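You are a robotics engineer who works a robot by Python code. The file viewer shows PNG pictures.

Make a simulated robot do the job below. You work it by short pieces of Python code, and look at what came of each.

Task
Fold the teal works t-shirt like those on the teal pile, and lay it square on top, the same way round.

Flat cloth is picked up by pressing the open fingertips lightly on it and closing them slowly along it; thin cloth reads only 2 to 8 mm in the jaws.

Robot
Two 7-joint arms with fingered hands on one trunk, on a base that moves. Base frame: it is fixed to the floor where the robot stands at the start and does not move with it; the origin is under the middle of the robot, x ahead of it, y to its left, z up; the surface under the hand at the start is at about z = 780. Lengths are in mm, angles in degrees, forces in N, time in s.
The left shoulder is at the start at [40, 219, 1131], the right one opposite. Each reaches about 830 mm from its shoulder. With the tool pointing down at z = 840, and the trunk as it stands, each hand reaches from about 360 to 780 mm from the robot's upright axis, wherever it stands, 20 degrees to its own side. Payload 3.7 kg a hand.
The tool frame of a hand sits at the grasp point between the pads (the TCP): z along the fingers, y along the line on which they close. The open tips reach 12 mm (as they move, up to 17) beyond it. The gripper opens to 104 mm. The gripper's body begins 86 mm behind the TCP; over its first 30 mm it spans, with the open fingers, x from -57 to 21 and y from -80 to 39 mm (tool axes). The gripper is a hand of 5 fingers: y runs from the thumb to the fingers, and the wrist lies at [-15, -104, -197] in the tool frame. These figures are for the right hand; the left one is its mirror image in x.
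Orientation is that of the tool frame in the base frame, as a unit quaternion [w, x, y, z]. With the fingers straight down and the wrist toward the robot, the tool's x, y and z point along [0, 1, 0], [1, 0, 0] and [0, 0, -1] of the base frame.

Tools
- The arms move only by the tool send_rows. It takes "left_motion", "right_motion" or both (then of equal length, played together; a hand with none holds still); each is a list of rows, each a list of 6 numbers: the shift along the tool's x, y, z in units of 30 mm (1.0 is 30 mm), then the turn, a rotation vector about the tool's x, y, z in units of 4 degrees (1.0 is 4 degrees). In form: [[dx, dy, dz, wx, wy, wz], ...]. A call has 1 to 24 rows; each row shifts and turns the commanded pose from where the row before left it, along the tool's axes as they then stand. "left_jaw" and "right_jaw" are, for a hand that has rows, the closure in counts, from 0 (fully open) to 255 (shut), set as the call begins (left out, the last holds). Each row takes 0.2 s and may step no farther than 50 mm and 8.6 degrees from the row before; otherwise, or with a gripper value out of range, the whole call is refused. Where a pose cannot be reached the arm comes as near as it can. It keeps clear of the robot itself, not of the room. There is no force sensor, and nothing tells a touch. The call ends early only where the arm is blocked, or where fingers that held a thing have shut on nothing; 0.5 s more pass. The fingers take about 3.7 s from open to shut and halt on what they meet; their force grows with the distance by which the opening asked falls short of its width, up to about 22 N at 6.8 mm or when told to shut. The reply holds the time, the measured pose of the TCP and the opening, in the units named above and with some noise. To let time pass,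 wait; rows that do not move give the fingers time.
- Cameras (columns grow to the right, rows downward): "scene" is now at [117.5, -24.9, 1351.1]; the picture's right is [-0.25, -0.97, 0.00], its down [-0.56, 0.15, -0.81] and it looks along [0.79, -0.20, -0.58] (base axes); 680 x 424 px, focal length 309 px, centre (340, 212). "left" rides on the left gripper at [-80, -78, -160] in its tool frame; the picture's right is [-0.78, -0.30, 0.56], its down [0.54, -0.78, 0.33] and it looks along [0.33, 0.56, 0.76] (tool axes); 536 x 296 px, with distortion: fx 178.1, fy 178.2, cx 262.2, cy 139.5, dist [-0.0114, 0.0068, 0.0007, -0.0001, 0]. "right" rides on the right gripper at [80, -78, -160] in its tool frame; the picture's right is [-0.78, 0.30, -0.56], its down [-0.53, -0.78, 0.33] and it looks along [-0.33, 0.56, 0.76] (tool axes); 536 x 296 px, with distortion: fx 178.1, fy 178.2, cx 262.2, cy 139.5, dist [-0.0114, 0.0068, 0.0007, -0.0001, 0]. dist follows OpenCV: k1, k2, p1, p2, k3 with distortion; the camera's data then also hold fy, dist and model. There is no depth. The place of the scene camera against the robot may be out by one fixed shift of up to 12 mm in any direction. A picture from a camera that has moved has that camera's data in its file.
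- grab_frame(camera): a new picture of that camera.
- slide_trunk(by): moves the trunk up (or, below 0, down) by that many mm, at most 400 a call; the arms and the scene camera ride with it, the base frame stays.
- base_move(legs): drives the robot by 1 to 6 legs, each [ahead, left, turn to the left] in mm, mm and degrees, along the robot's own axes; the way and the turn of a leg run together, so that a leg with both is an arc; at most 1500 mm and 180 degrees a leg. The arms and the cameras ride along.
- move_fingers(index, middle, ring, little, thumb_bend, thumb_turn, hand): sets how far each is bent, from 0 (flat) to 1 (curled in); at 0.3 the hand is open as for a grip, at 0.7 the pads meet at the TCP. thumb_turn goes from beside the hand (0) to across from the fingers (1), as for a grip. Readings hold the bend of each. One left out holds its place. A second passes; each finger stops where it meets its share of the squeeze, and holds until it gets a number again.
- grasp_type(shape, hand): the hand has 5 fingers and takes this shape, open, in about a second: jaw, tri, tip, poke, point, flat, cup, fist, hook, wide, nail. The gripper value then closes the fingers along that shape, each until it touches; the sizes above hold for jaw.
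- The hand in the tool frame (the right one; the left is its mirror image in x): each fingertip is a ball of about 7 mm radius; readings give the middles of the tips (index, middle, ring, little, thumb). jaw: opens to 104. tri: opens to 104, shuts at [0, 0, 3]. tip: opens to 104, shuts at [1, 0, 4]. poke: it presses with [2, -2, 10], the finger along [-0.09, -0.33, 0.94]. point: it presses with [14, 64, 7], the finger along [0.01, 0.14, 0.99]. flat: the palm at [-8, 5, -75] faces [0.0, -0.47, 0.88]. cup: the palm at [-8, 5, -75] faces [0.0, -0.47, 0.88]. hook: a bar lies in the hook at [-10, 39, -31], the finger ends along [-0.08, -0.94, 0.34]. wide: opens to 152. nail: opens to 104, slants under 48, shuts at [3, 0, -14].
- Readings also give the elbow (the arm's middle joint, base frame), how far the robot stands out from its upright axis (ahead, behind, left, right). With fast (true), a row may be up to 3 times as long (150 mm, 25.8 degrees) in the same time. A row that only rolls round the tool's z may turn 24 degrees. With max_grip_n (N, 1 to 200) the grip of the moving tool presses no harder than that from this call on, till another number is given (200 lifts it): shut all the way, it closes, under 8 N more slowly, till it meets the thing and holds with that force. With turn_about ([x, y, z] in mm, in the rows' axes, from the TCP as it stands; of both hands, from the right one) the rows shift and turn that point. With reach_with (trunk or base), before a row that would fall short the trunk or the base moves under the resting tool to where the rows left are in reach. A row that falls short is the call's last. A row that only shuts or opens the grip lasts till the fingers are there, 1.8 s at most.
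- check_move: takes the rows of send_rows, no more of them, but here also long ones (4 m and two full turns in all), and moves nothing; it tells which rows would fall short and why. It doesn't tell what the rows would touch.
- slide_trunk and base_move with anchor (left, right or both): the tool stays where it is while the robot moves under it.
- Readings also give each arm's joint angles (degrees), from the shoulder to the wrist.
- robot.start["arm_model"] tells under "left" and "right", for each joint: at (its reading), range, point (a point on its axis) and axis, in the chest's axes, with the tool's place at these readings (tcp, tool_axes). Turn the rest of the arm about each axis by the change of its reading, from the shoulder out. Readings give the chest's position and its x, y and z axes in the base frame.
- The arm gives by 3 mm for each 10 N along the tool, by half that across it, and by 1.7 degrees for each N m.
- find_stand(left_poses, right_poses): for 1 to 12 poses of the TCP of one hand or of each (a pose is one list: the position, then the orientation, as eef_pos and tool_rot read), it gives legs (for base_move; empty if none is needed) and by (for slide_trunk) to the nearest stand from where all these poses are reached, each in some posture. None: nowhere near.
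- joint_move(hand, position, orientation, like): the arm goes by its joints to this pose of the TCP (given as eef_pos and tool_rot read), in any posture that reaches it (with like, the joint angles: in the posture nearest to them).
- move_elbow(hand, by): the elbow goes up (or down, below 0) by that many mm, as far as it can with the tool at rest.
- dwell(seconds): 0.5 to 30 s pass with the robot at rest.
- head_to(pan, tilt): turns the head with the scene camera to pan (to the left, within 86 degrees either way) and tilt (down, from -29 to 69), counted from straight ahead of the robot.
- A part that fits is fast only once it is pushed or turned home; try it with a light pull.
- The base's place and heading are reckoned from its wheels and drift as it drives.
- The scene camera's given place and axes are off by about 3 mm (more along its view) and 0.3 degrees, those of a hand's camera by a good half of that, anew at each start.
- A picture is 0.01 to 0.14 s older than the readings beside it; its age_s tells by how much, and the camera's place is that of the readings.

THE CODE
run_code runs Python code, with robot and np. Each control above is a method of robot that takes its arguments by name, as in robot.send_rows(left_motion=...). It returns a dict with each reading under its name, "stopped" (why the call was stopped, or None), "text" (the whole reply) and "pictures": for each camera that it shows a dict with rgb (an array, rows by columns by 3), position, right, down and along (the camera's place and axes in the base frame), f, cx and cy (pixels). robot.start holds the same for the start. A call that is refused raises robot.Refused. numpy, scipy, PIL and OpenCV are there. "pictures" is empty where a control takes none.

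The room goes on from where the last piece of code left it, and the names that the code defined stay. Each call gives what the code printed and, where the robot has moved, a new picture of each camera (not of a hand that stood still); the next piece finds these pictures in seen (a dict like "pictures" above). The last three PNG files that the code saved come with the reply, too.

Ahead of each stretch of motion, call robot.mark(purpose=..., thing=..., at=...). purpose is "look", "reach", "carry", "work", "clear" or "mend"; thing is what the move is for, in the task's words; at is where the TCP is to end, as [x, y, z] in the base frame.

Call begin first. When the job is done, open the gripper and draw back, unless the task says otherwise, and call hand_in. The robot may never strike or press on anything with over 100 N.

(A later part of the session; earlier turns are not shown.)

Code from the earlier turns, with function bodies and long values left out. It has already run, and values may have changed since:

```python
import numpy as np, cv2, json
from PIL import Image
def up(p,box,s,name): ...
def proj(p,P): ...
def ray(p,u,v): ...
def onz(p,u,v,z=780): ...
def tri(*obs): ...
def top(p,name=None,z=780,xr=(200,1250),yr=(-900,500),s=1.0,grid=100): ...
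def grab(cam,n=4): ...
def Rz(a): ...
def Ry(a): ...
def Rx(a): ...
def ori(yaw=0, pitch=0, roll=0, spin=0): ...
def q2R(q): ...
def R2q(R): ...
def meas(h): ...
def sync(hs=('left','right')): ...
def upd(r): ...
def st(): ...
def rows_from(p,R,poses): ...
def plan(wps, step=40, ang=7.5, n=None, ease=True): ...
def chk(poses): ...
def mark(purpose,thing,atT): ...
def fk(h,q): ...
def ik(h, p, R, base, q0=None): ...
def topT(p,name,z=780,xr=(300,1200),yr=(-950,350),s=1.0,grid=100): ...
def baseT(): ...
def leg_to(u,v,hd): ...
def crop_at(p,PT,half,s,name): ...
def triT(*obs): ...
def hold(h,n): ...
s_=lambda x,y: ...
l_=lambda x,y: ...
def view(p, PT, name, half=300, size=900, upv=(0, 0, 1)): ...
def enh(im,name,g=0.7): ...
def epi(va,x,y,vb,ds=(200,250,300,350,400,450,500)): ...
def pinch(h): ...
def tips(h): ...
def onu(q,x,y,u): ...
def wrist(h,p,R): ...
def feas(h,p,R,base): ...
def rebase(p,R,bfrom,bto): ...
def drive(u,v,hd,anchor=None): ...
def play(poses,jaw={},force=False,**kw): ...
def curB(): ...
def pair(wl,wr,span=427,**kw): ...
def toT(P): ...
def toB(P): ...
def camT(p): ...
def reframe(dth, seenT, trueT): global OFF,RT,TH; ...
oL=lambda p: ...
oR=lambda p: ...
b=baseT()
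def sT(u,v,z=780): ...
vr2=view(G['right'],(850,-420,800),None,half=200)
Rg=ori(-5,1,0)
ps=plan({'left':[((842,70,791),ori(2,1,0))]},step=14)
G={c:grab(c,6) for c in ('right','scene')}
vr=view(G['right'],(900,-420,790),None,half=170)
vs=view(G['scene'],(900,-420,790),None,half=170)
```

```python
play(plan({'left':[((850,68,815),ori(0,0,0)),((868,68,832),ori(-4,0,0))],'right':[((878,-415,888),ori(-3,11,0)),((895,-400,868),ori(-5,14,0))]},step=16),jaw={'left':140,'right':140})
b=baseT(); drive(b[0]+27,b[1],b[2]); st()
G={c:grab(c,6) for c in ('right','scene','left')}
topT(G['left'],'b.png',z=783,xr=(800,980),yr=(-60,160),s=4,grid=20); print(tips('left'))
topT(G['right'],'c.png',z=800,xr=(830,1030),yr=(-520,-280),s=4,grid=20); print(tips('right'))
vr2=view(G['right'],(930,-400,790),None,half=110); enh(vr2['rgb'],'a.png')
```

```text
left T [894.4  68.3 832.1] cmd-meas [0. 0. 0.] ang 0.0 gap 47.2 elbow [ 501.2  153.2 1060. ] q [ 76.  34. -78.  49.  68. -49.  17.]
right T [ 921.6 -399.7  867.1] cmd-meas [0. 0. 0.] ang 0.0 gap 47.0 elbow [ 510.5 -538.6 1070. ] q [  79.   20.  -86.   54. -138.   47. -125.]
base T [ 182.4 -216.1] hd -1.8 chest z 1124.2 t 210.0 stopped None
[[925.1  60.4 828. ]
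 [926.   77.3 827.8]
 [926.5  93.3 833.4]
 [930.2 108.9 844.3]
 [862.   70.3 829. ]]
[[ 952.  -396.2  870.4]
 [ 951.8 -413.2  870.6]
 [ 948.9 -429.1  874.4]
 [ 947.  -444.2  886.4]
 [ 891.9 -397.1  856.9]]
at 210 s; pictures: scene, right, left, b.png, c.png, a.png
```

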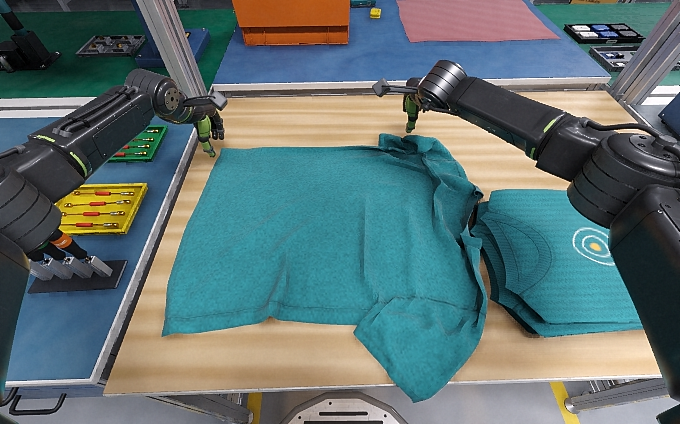

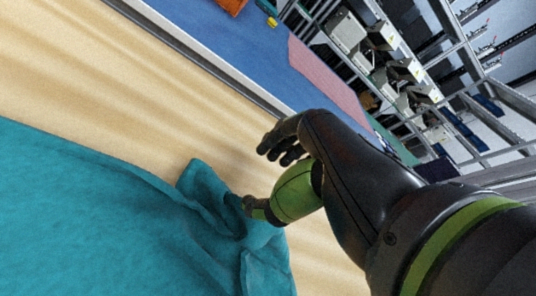

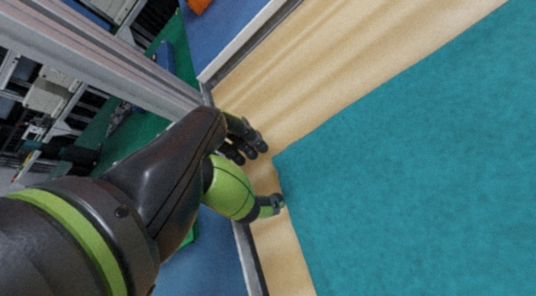

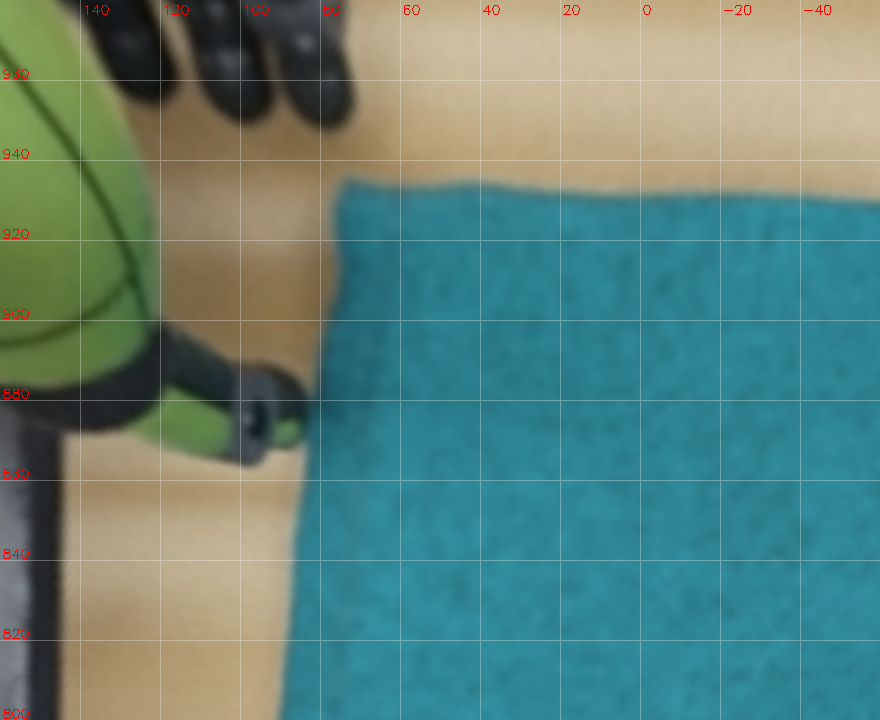

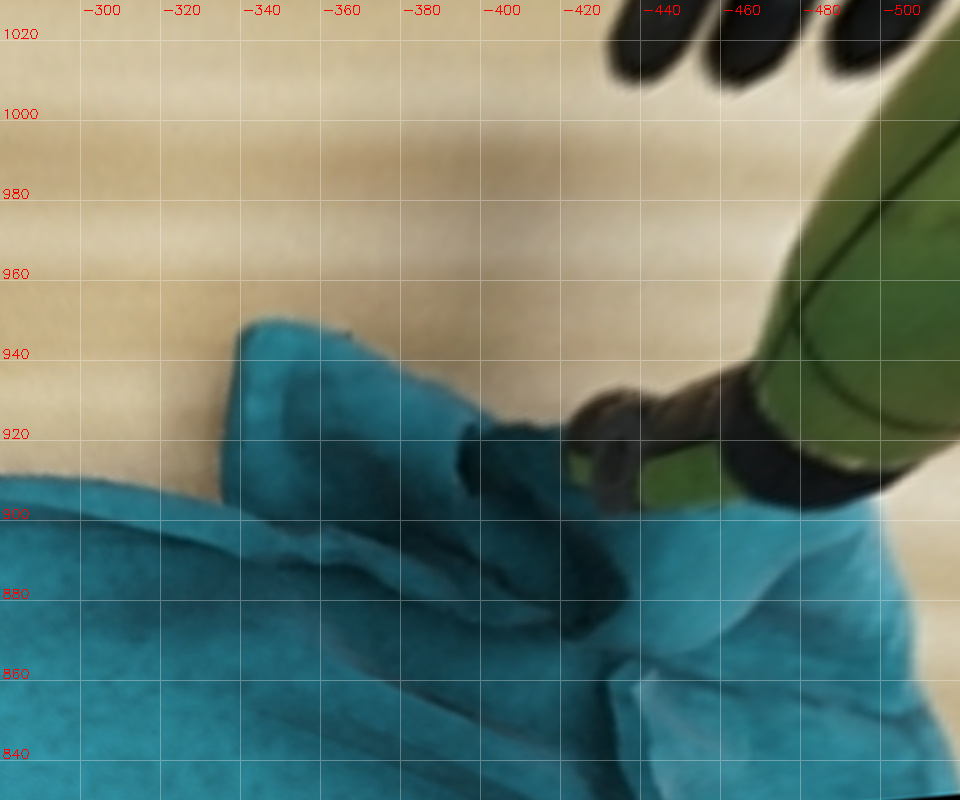

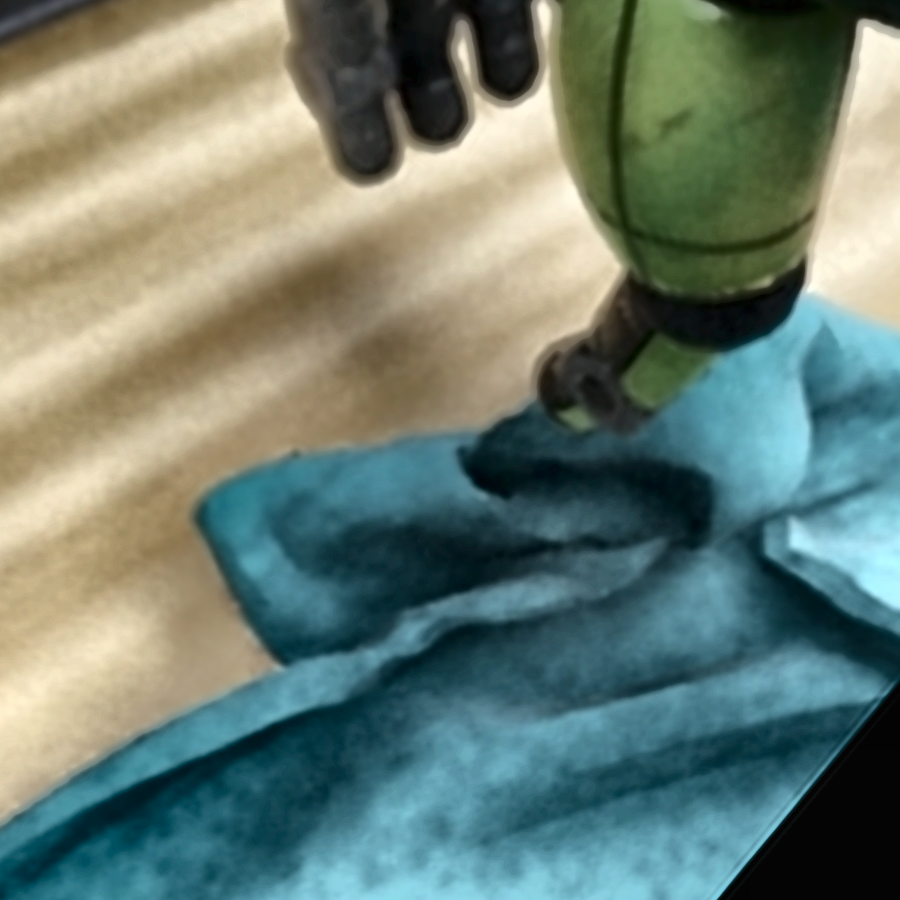

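```python
RL=ori(-3,0,0); RR=ori(-4,10,0); tl=np.array([901,54,793.]); tr=np.array([934,-357,794.])
mark('reach','teal works t-shirt',tr)
ps=plan({'left':[(tl+[0,0,18],RL),(tl,RL)],'right':[(tr+[0,0,32],RR),(tr,RR)]},step=13,ang=4)
play(ps,jaw={'left':162,'right':152}); st(); print(tips('left'),tips('right'))
G={c:grab(c,4) for c in ('right','left')}
enh(view(G['right'],tr,None,half=80)['rgb'],'a.png'); enh(view(G['left'],tl,None,half=80)['rgb'],'b.png')
```

```text
left T [900.9  54.3 796.5] cmd-meas [ 0.1 -0.3 -3.5] ang 0.5 gap 36.2 elbow [ 508.7  126.7 1043. ] q [ 73.  28. -77.  42.  67. -45.  15.]
right T [ 934.4 -356.5  797.6] cmd-meas [-0.4 -0.5 -3.6] ang 0.2 gap 40.2 elbow [ 520.9 -447.8 1042.2] q [  75.    4.  -86.   26. -130.   37. -136.]
base T [ 182.4 -216.1] hd -1.8 chest z 1124.2 t 212.3 stopped None
[[926.9  47.  792.6]
 [927.1  63.3 792.6]
 [929.6  80.  796.5]
 [931.7  95.5 809.7]
 [874.1  56.3 793.4]] [[ 963.4 -352.9  798.7]
 [ 961.5 -369.2  798.9]
 [ 960.3 -385.3  802.7]
 [ 960.  -401.3  814.9]
 [ 908.3 -354.6  790.4]]
at 212 s; pictures: scene, right, left, a.png, b.png
```

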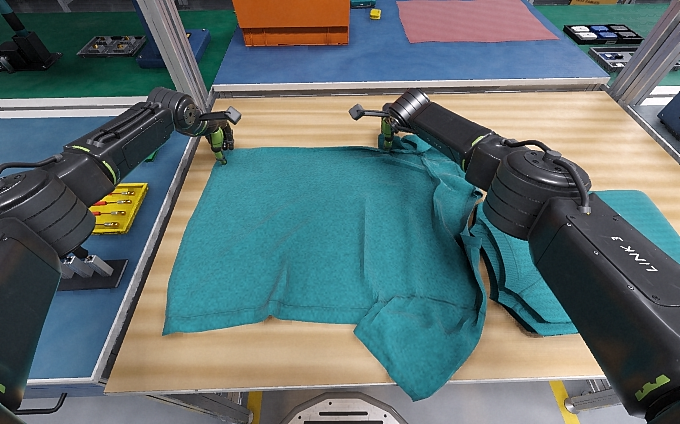

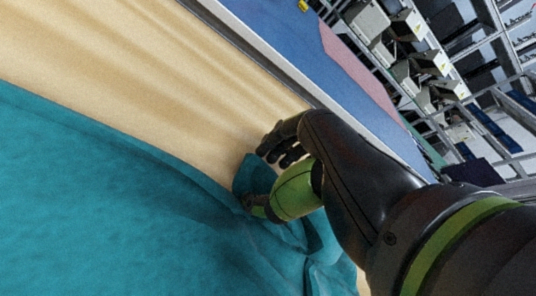

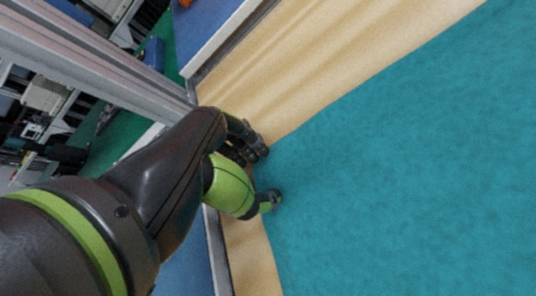

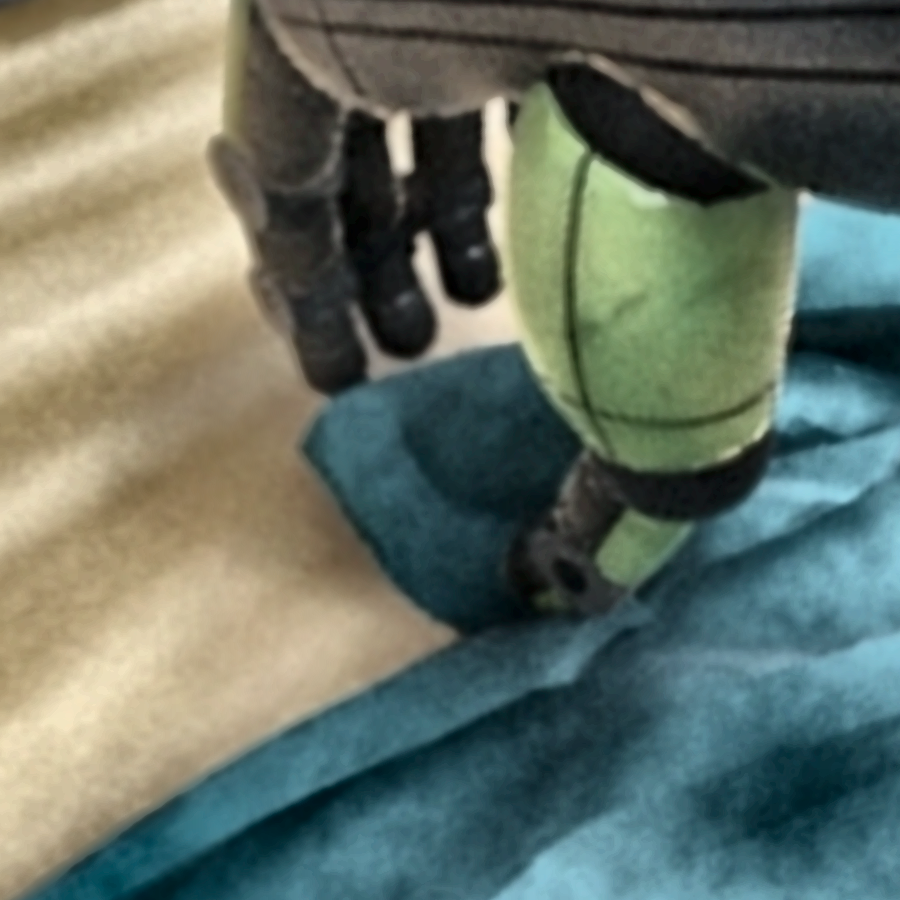

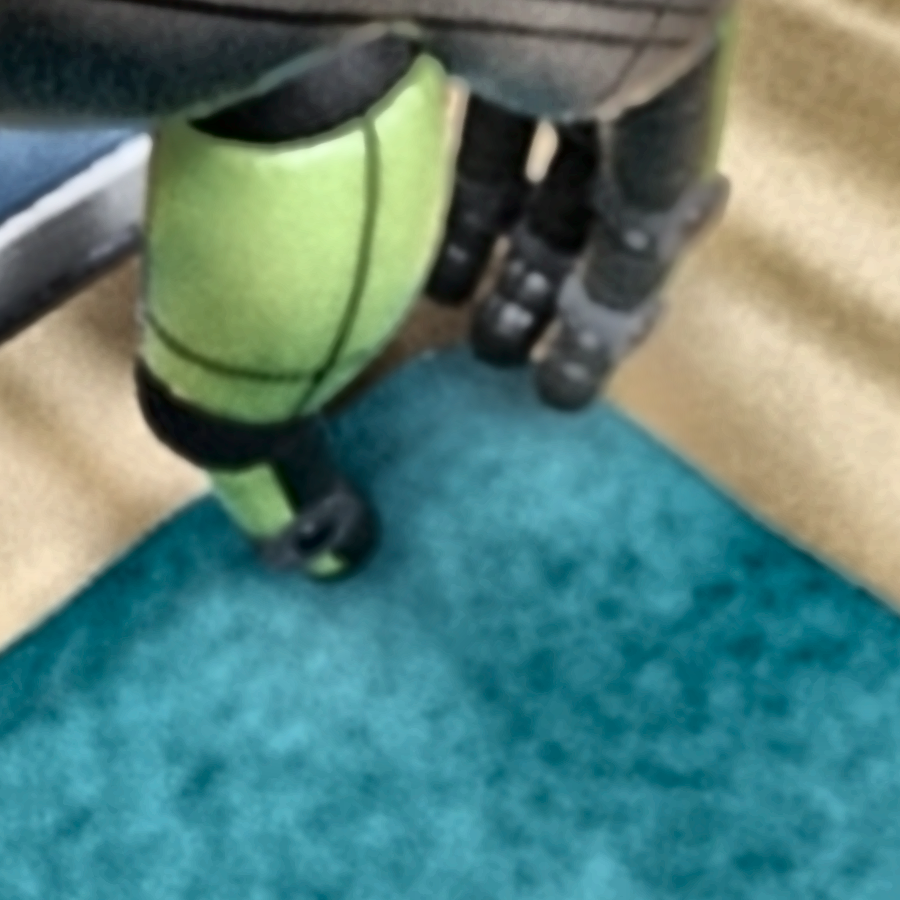

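```python
ps={'left':[(tl,RL)]*11,'right':[(tr+[0,0,-min(i,6)*0.7],RR) for i in range(11)]}
play(ps,jaw={'left':255,'right':255}); st(); print(pinch('left'),pinch('right'))
G={c:grab(c,4) for c in ('right','left')}
enh(view(G['right'],tr,None,half=80)['rgb'],'a.png'); enh(view(G['left'],tl,None,half=80)['rgb'],'b.png')
```

```text
left T [901.   53.5 797.2] cmd-meas [-0.   0.5 -4.2] ang 0.6 gap 0.0 elbow [ 509.3  125.5 1043. ] q [ 73.  28. -77.  41.  67. -45.  15.]
right T [ 934.6 -356.8  794.3] cmd-meas [-0.6 -0.2 -4.5] ang 0.2 gap 0.0 elbow [ 520.4 -442.2 1040.1] q [  74.    3.  -86.   25. -130.   36. -137.]
base T [ 182.4 -216.1] hd -1.8 chest z 1124.3 t 216.9 stopped None
(array([15.4, 18.6, 29.7]), 14.7) (array([13.6, 15. , 31.9]), 11.6)
at 217 s; pictures: scene, right, left, a.png, b.png
```

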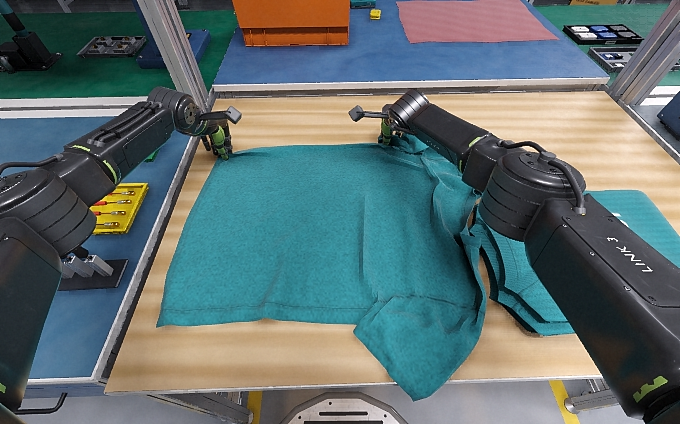

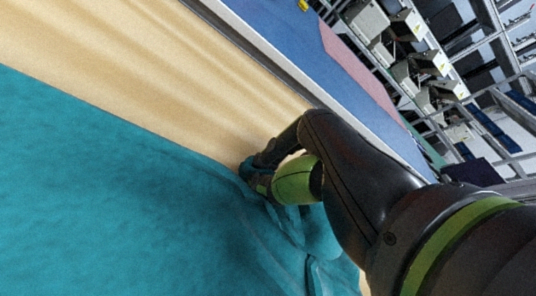

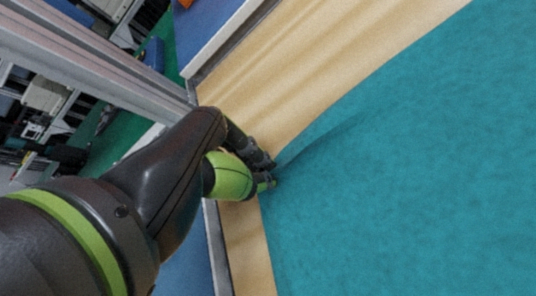

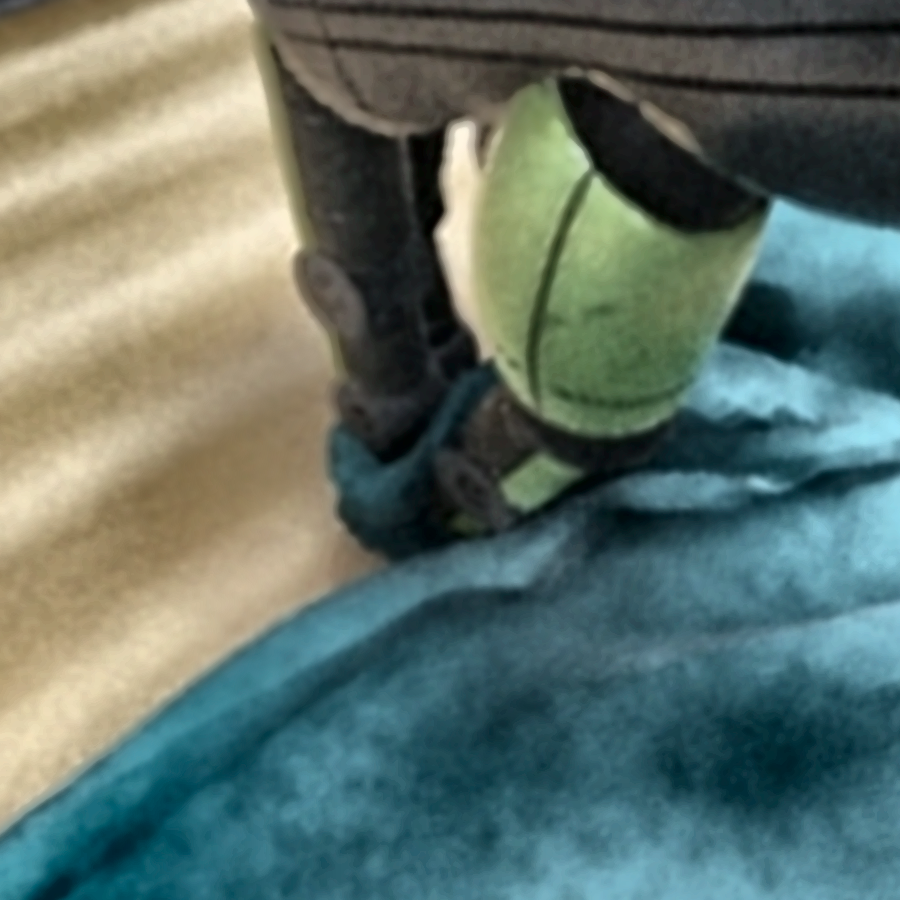

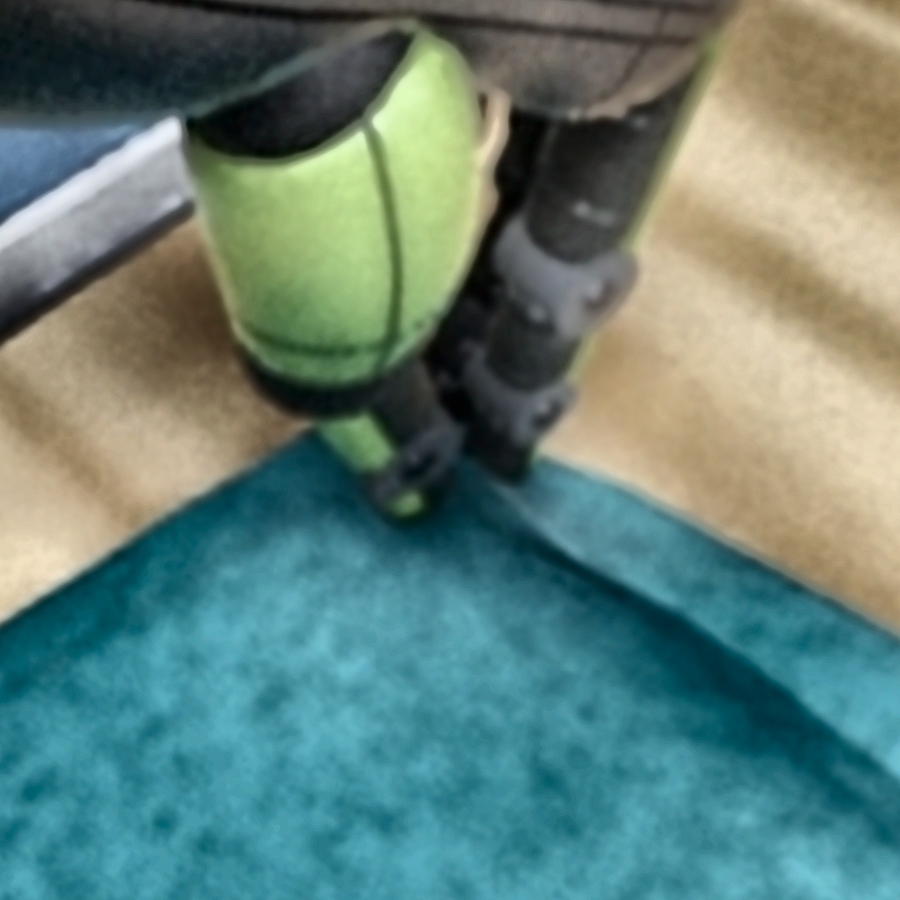

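```python
ps=plan({'left':[((896,57,818),ori(-3,3,0)),((872,63,842),ori(-2,8,0)),((842,68,852),ori(0,14,0)),((815,70,842),ori(0,18,0))],
         'right':[((932,-357,850),ori(-4,12,0)),((900,-355,935),ori(-3,14,0)),((830,-350,968),ori(0,16,0)),((750,-345,930),ori(0,18,0))]},step=20)
mark('work','teal works t-shirt',(665,-340,815))
play(ps); st(); print(pinch('left'),pinch('right'))
G={c:grab(c,4) for c in ('right','scene','left')}
up(G['scene'],(140,90,540,330),3,'a.png')
enh(view(G['left'],(830,-300,820),None,half=250)['rgb'],'b.png')
```

```text
left T [813.6  70.1 842.7] cmd-meas [ 1.4 -0.1 -0.7] ang 0.4 gap 0.0 elbow [ 411.4  248.1 1043. ] q [ 64.  56. -76.  93.  29. -44.  60.]
right T [ 748.5 -344.9  930.4] cmd-meas [ 1.5 -0.1 -0.4] ang 0.3 gap 0.0 elbow [ 465.7 -628.4 1092.2] q [  83.   39.  -88.  110. -149.   73. -102.]
base T [ 182.4 -216.1] hd -1.8 chest z 1123.6 t 220.9 stopped None
(array([15.5, 18.6, 29. ]), 14.8) (array([13.6, 15. , 31.9]), 11.6)
at 221 s; pictures: scene, right, left, a.png, b.png
```

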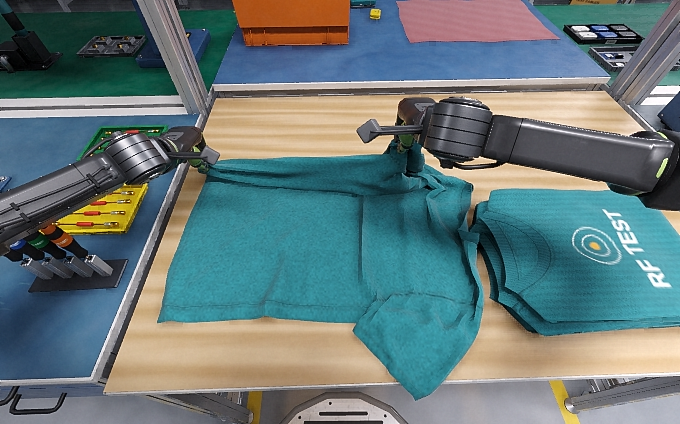

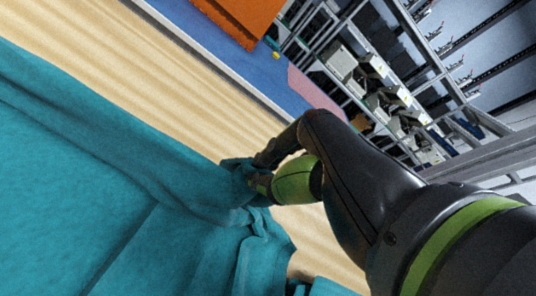

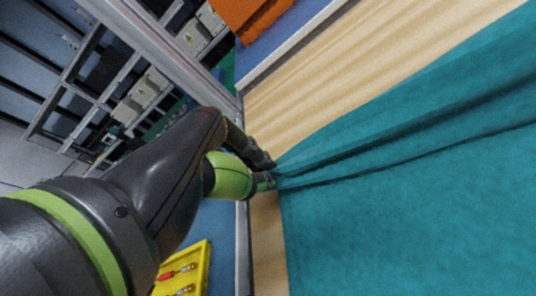

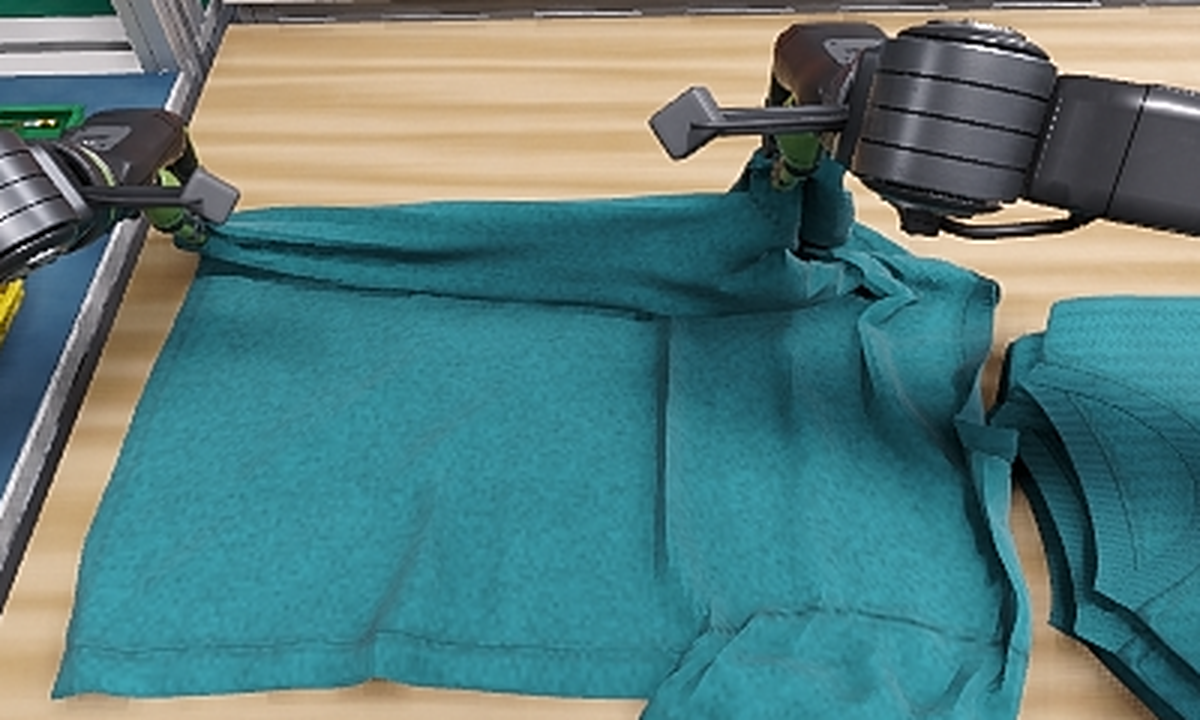

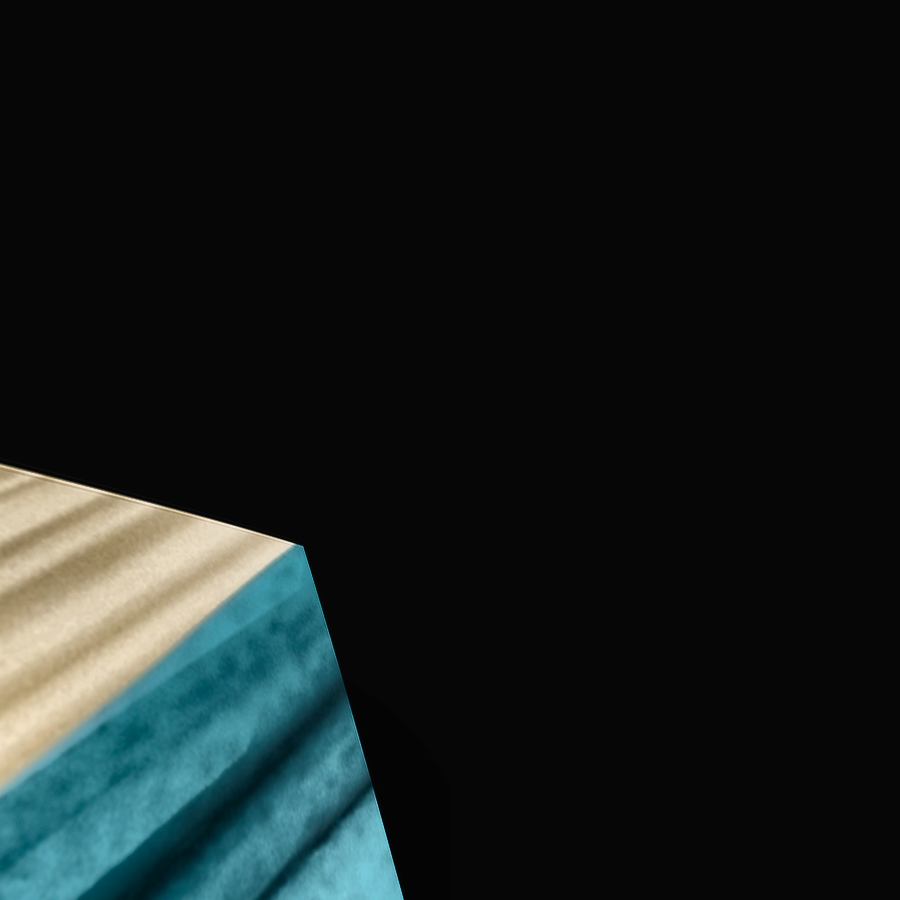

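```python
def mask(p):
    hsv=cv2.cvtColor(p['rgb'],cv2.COLOR_RGB2HSV); return ((hsv[...,0]>80)&(hsv[...,0]<102)&(hsv[...,1]>70)).astype(np.uint8)
def xsec(v,cams,name=None,ur=(640,960),zr=(775,990),s=3):
    us=np.arange(ur[0],ur[1],1/s); zs=np.arange(zr[1],zr[0],-1/s); U,Z=np.meshgrid(us,zs); P=np.stack([U,np.full_like(U,v),Z],-1)
    im=np.zeros(U.shape+(3,),np.uint8)
    for i,p in enumerate(cams):
        uv=np.nan_to_num(proj(camT(p),P)-0.5,nan=-10).astype(np.float32)
        im[...,i]=cv2.remap(mask(p)*200,uv[...,0],uv[...,1],cv2.INTER_LINEAR,borderValue=90)
    for u in range(ur[0],ur[1],40): cv2.putText(im,str(u),((u-ur[0])*s,im.shape[0]-4),0,0.4,(255,255,255),1); cv2.line(im,((u-ur[0])*s,0),((u-ur[0])*s,im.shape[0]),(60,60,60),1)
    for z in range(780,zr[1],40): cv2.putText(im,str(z),(0,(zr[1]-z)*s),0,0.4,(255,255,255),1); cv2.line(im,(0,(zr[1]-z)*s),(im.shape[1],(zr[1]-z)*s),(60,60,60),1)
    cv2.putText(im,'v=%d'%v,(300,20),0,0.7,(255,255,255),2)
    return im
Image.fromarray(np.vstack([xsec(v,[G['scene'],G['left'],G['right']],zr=(775,920)) for v in (-20,-120,-220)])).save('a.png')
enh(view(G['right'],(800,-330,830),None,half=170)['rgb'],'b.png')
enh(view(G['scene'],(800,-400,830),None,half=170)['rgb'],'c.png')
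```

```text
at 221 s; pictures: a.png, b.png, c.png
```

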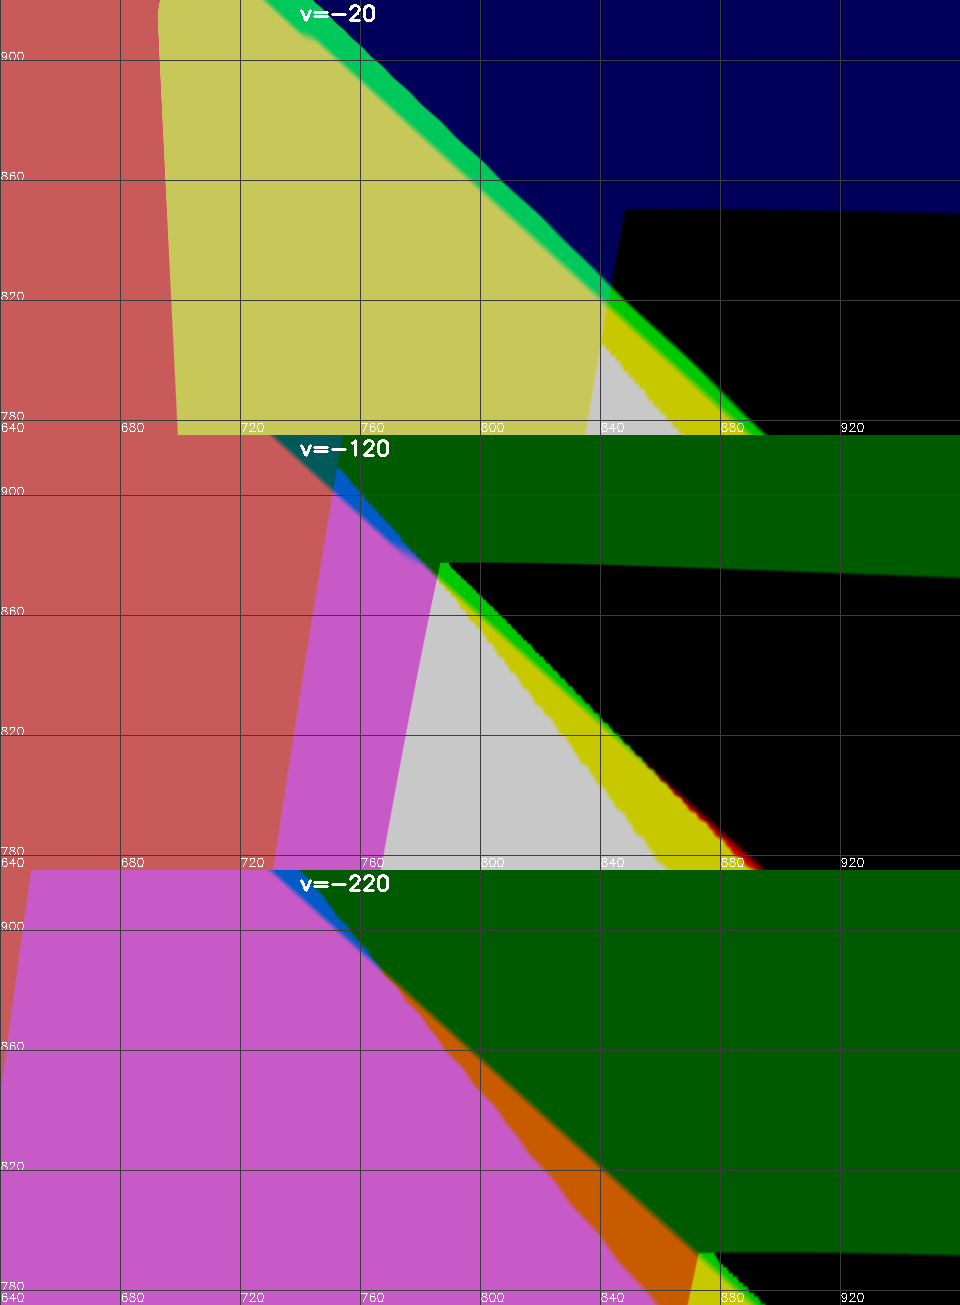

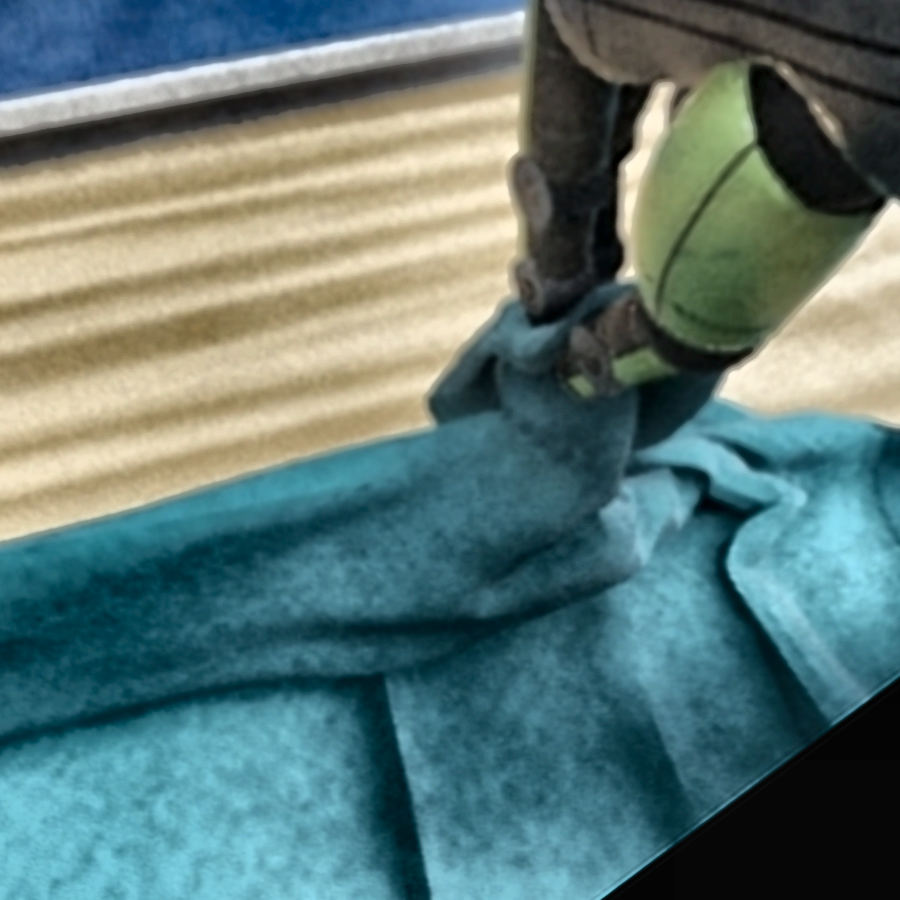

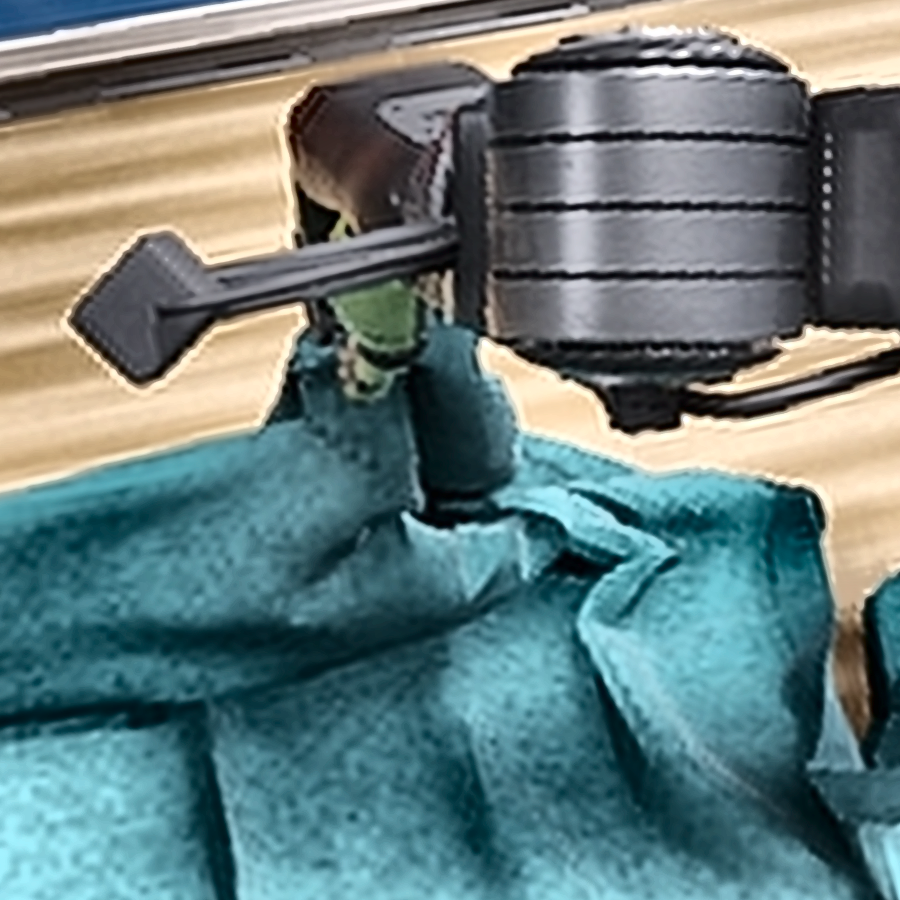

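```python
ps=plan({'left':[((795,73,830),ori(0,20,0)),((778,75,812),ori(0,22,0))],
         'right':[((690,-342,885),ori(0,20,0)),((645,-340,825),ori(0,22,0))]},step=18)
play(ps); st(); print(pinch('left'),pinch('right'))
G={c:grab(c,4) for c in ('right','scene','left')}
topT(G['scene'],'a.png',z=795,xr=(330,1000),yr=(-650,200),s=1.5)
enh(view(G['right'],(780,-380,800),None,half=200)['rgb'],'b.png')
enh(view(G['left'],(800,0,800),None,half=150)['rgb'],'c.png')
```

```text
Traceback (most recent call last):
  File "code82", line 4, in <module>
    play(ps); st(); print(pinch('left'),pinch('right'))
    ~~~~^^^^
  File "code45", line 5, in play
    if not t.startswith('every row is in reach') and not force: raise RuntimeError('not in reach: '+t[:600])
                                                                ^^^^^^^^^^^^^^^^^^^^^^^^^^^^^^^^^^^^^^^^^^^^
RuntimeError: not in reach: right hand would fall short: row 9 (row 9: joint 3, 5 at its end (1 is at the shoulder); short by 9.0 mm and 1.0 degrees; another posture of the arm reaches the last pose; with reach_with the robot looks for a place from which the rows are in reach)
left fingertips at the last pose, as now bent (base frame): [[732.0, 292.0, 810.0], [727.0, 309.0, 810.0], [715.0, 323.0, 812.0], [708.0, 337.0, 824.0], [717.0, 295.0, 805.0]]
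right fingertips at the last pose, as now bent (base frame): [[722.0, -131.0, 822.0], [725.0, -145.0, 821.0], [727.0, -166.0, 824.0], [729.0, -181.0, 837.0], [713.0, -139.0,
at 221 s; pictures: scene
```

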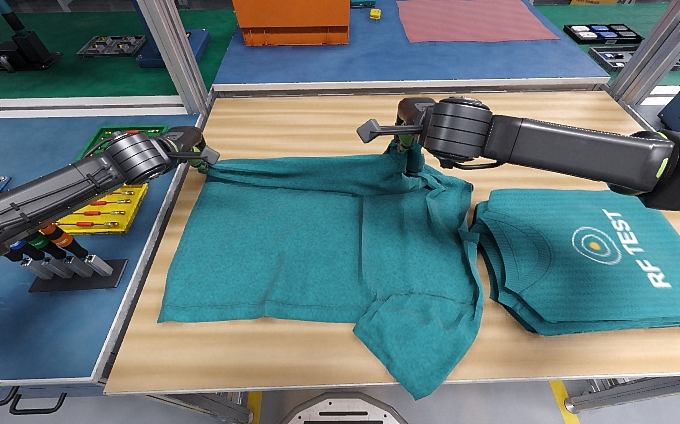

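```python
ps=plan({'left':[((795,73,830),ori(0,20,0)),((778,75,812),ori(0,22,0))],
         'right':[((690,-342,885),ori(8,14,4)),((645,-340,825),ori(15,10,8))]},step=18)
play(ps); st(); print(pinch('left'),pinch('right'))
G={c:grab(c,4) for c in ('right','scene','left')}
topT(G['scene'],'a.png',z=795,xr=(330,1000),yr=(-650,200),s=1.5)
enh(view(G['right'],(780,-380,800),None,half=200)['rgb'],'b.png')
enh(view(G['left'],(800,0,800),None,half=150)['rgb'],'c.png')
```

```text
left T [777.6  74.6 812.6] cmd-meas [ 0.4  0.4 -0.6] ang 0.3 gap 0.0 elbow [ 379.3  263.4 1025.8] q [ 53.  60. -73. 101.  13. -43.  72.]
right T [ 644.1 -339.7  825.6] cmd-meas [ 0.9 -0.3 -0.6] ang 0.5 gap 0.0 elbow [ 404.6 -680.7 1050.9] q [  70.   52.  -93.  122. -153.   53. -105.]
base T [ 182.4 -216.1] hd -1.8 chest z 1123.6 t 224.5 stopped None
(array([15.5, 18.6, 29. ]), 14.8) (array([13.6, 15. , 31.9]), 11.6)
at 225 s; pictures: scene, right, left, a.png, b.png, c.png
```

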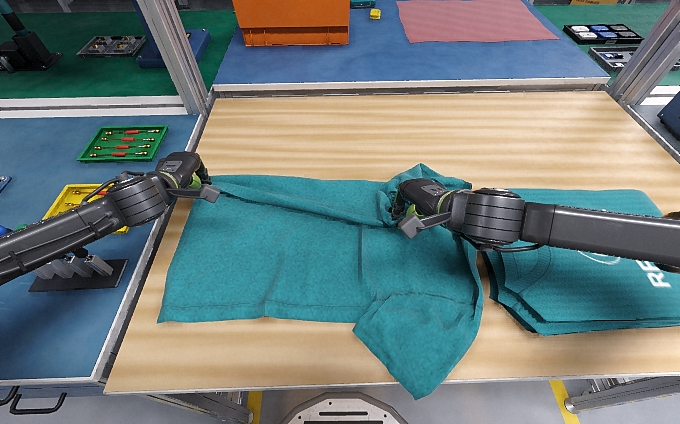

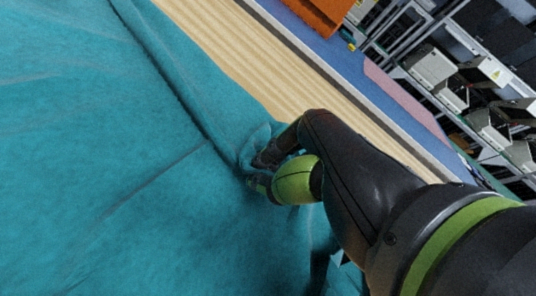

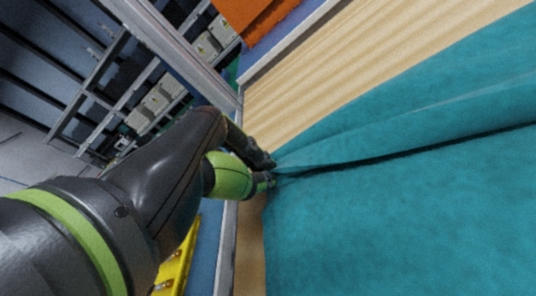

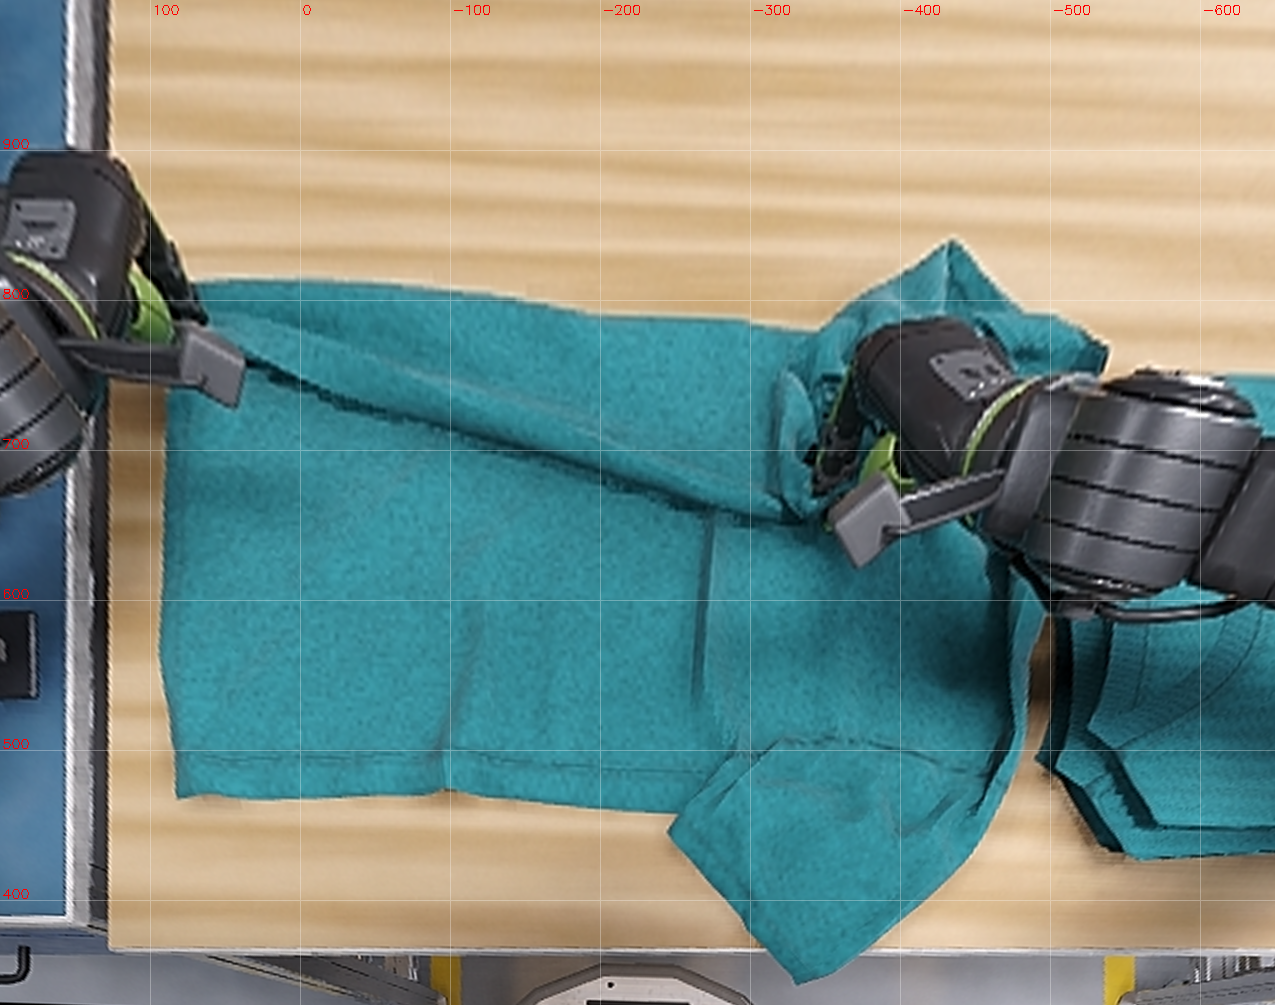

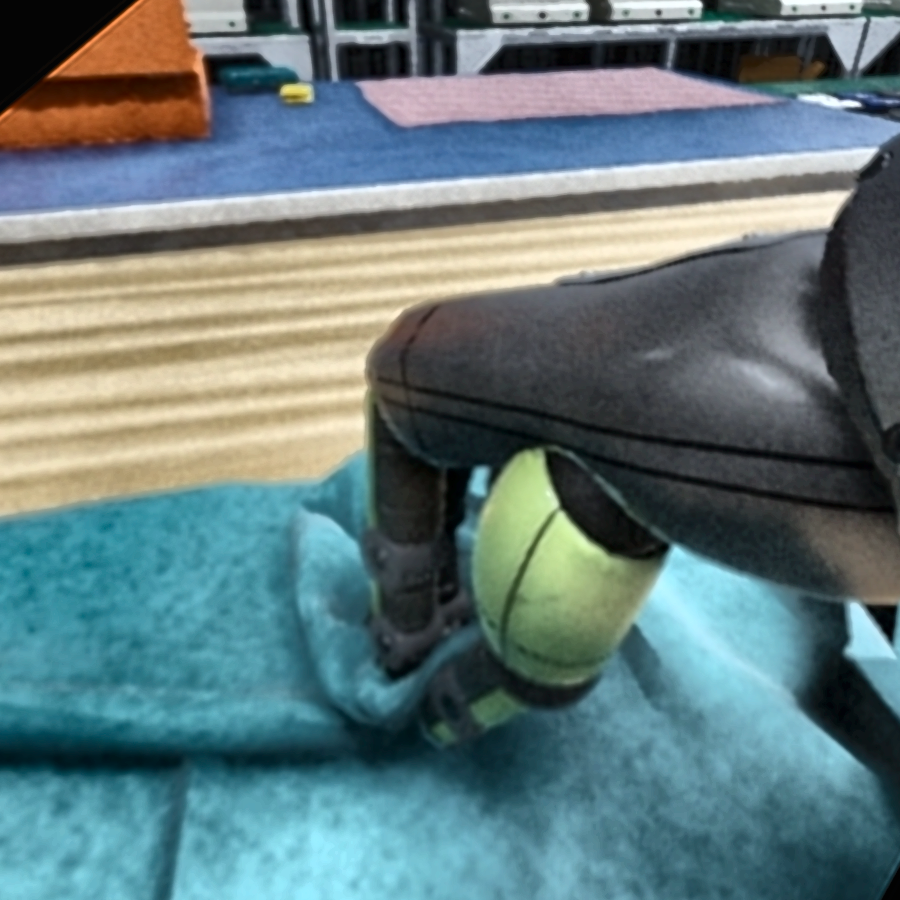

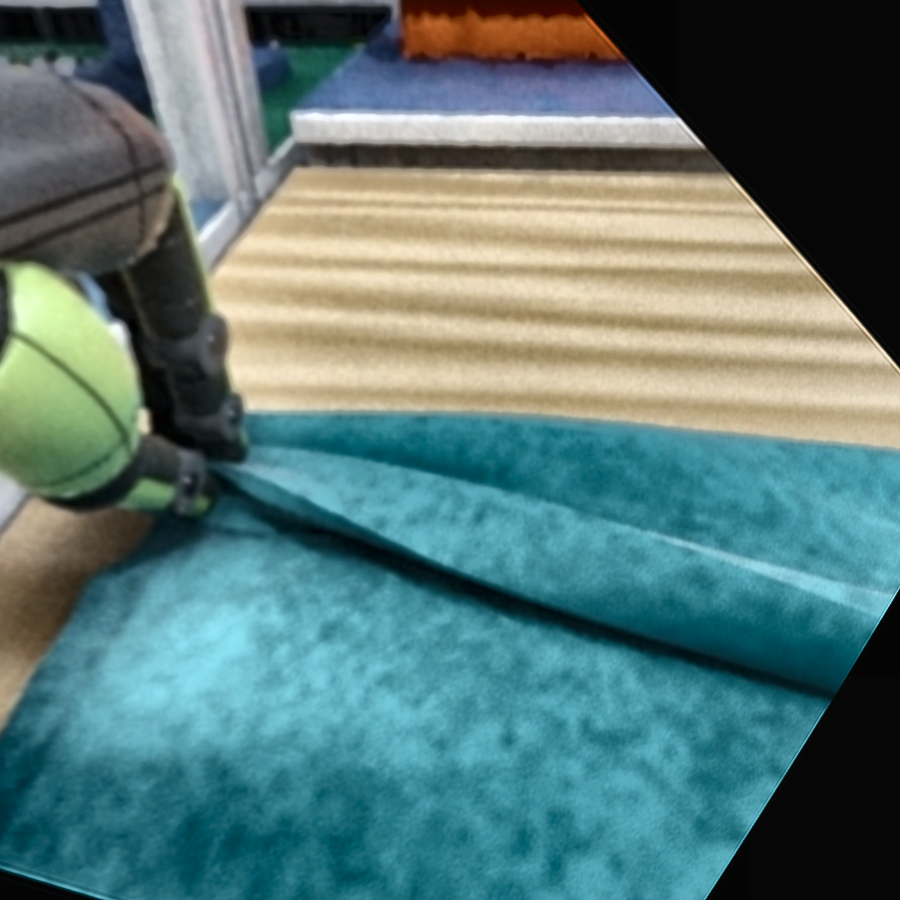

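```python
st(); print(pinch('left'),pinch('right'))
S=grab('scene',6); L=grab('left'); Rr=grab('right')
topT(S,'t.png',785,(300,1000),(-950,250),1.0,100)
Image.fromarray(S['rgb']).resize((1360,848),Image.LANCZOS).save('s.png')
Image.fromarray(np.vstack([L['rgb'],Rr['rgb']])).resize((1072,1184),Image.LANCZOS).save('h.png')
```

```text
left T [777.6  74.6 812.6] cmd-meas [ 0.4  0.4 -0.6] ang 0.3 gap 0.0 elbow [ 379.3  263.4 1025.8] q [ 53.  60. -73. 101.  13. -43.  72.]
right T [ 644.1 -339.7  825.6] cmd-meas [ 0.9 -0.3 -0.6] ang 0.5 gap 0.0 elbow [ 404.6 -680.7 1050.9] q [  70.   52.  -93.  122. -153.   53. -105.]
base T [ 182.4 -216.1] hd -1.8 chest z 1123.6 t 224.5 stopped None
(array([15.5, 18.6, 29. ]), 14.8) (array([13.6, 15. , 31.9]), 11.6)
at 225 s; pictures: t.png, s.png, h.png
```

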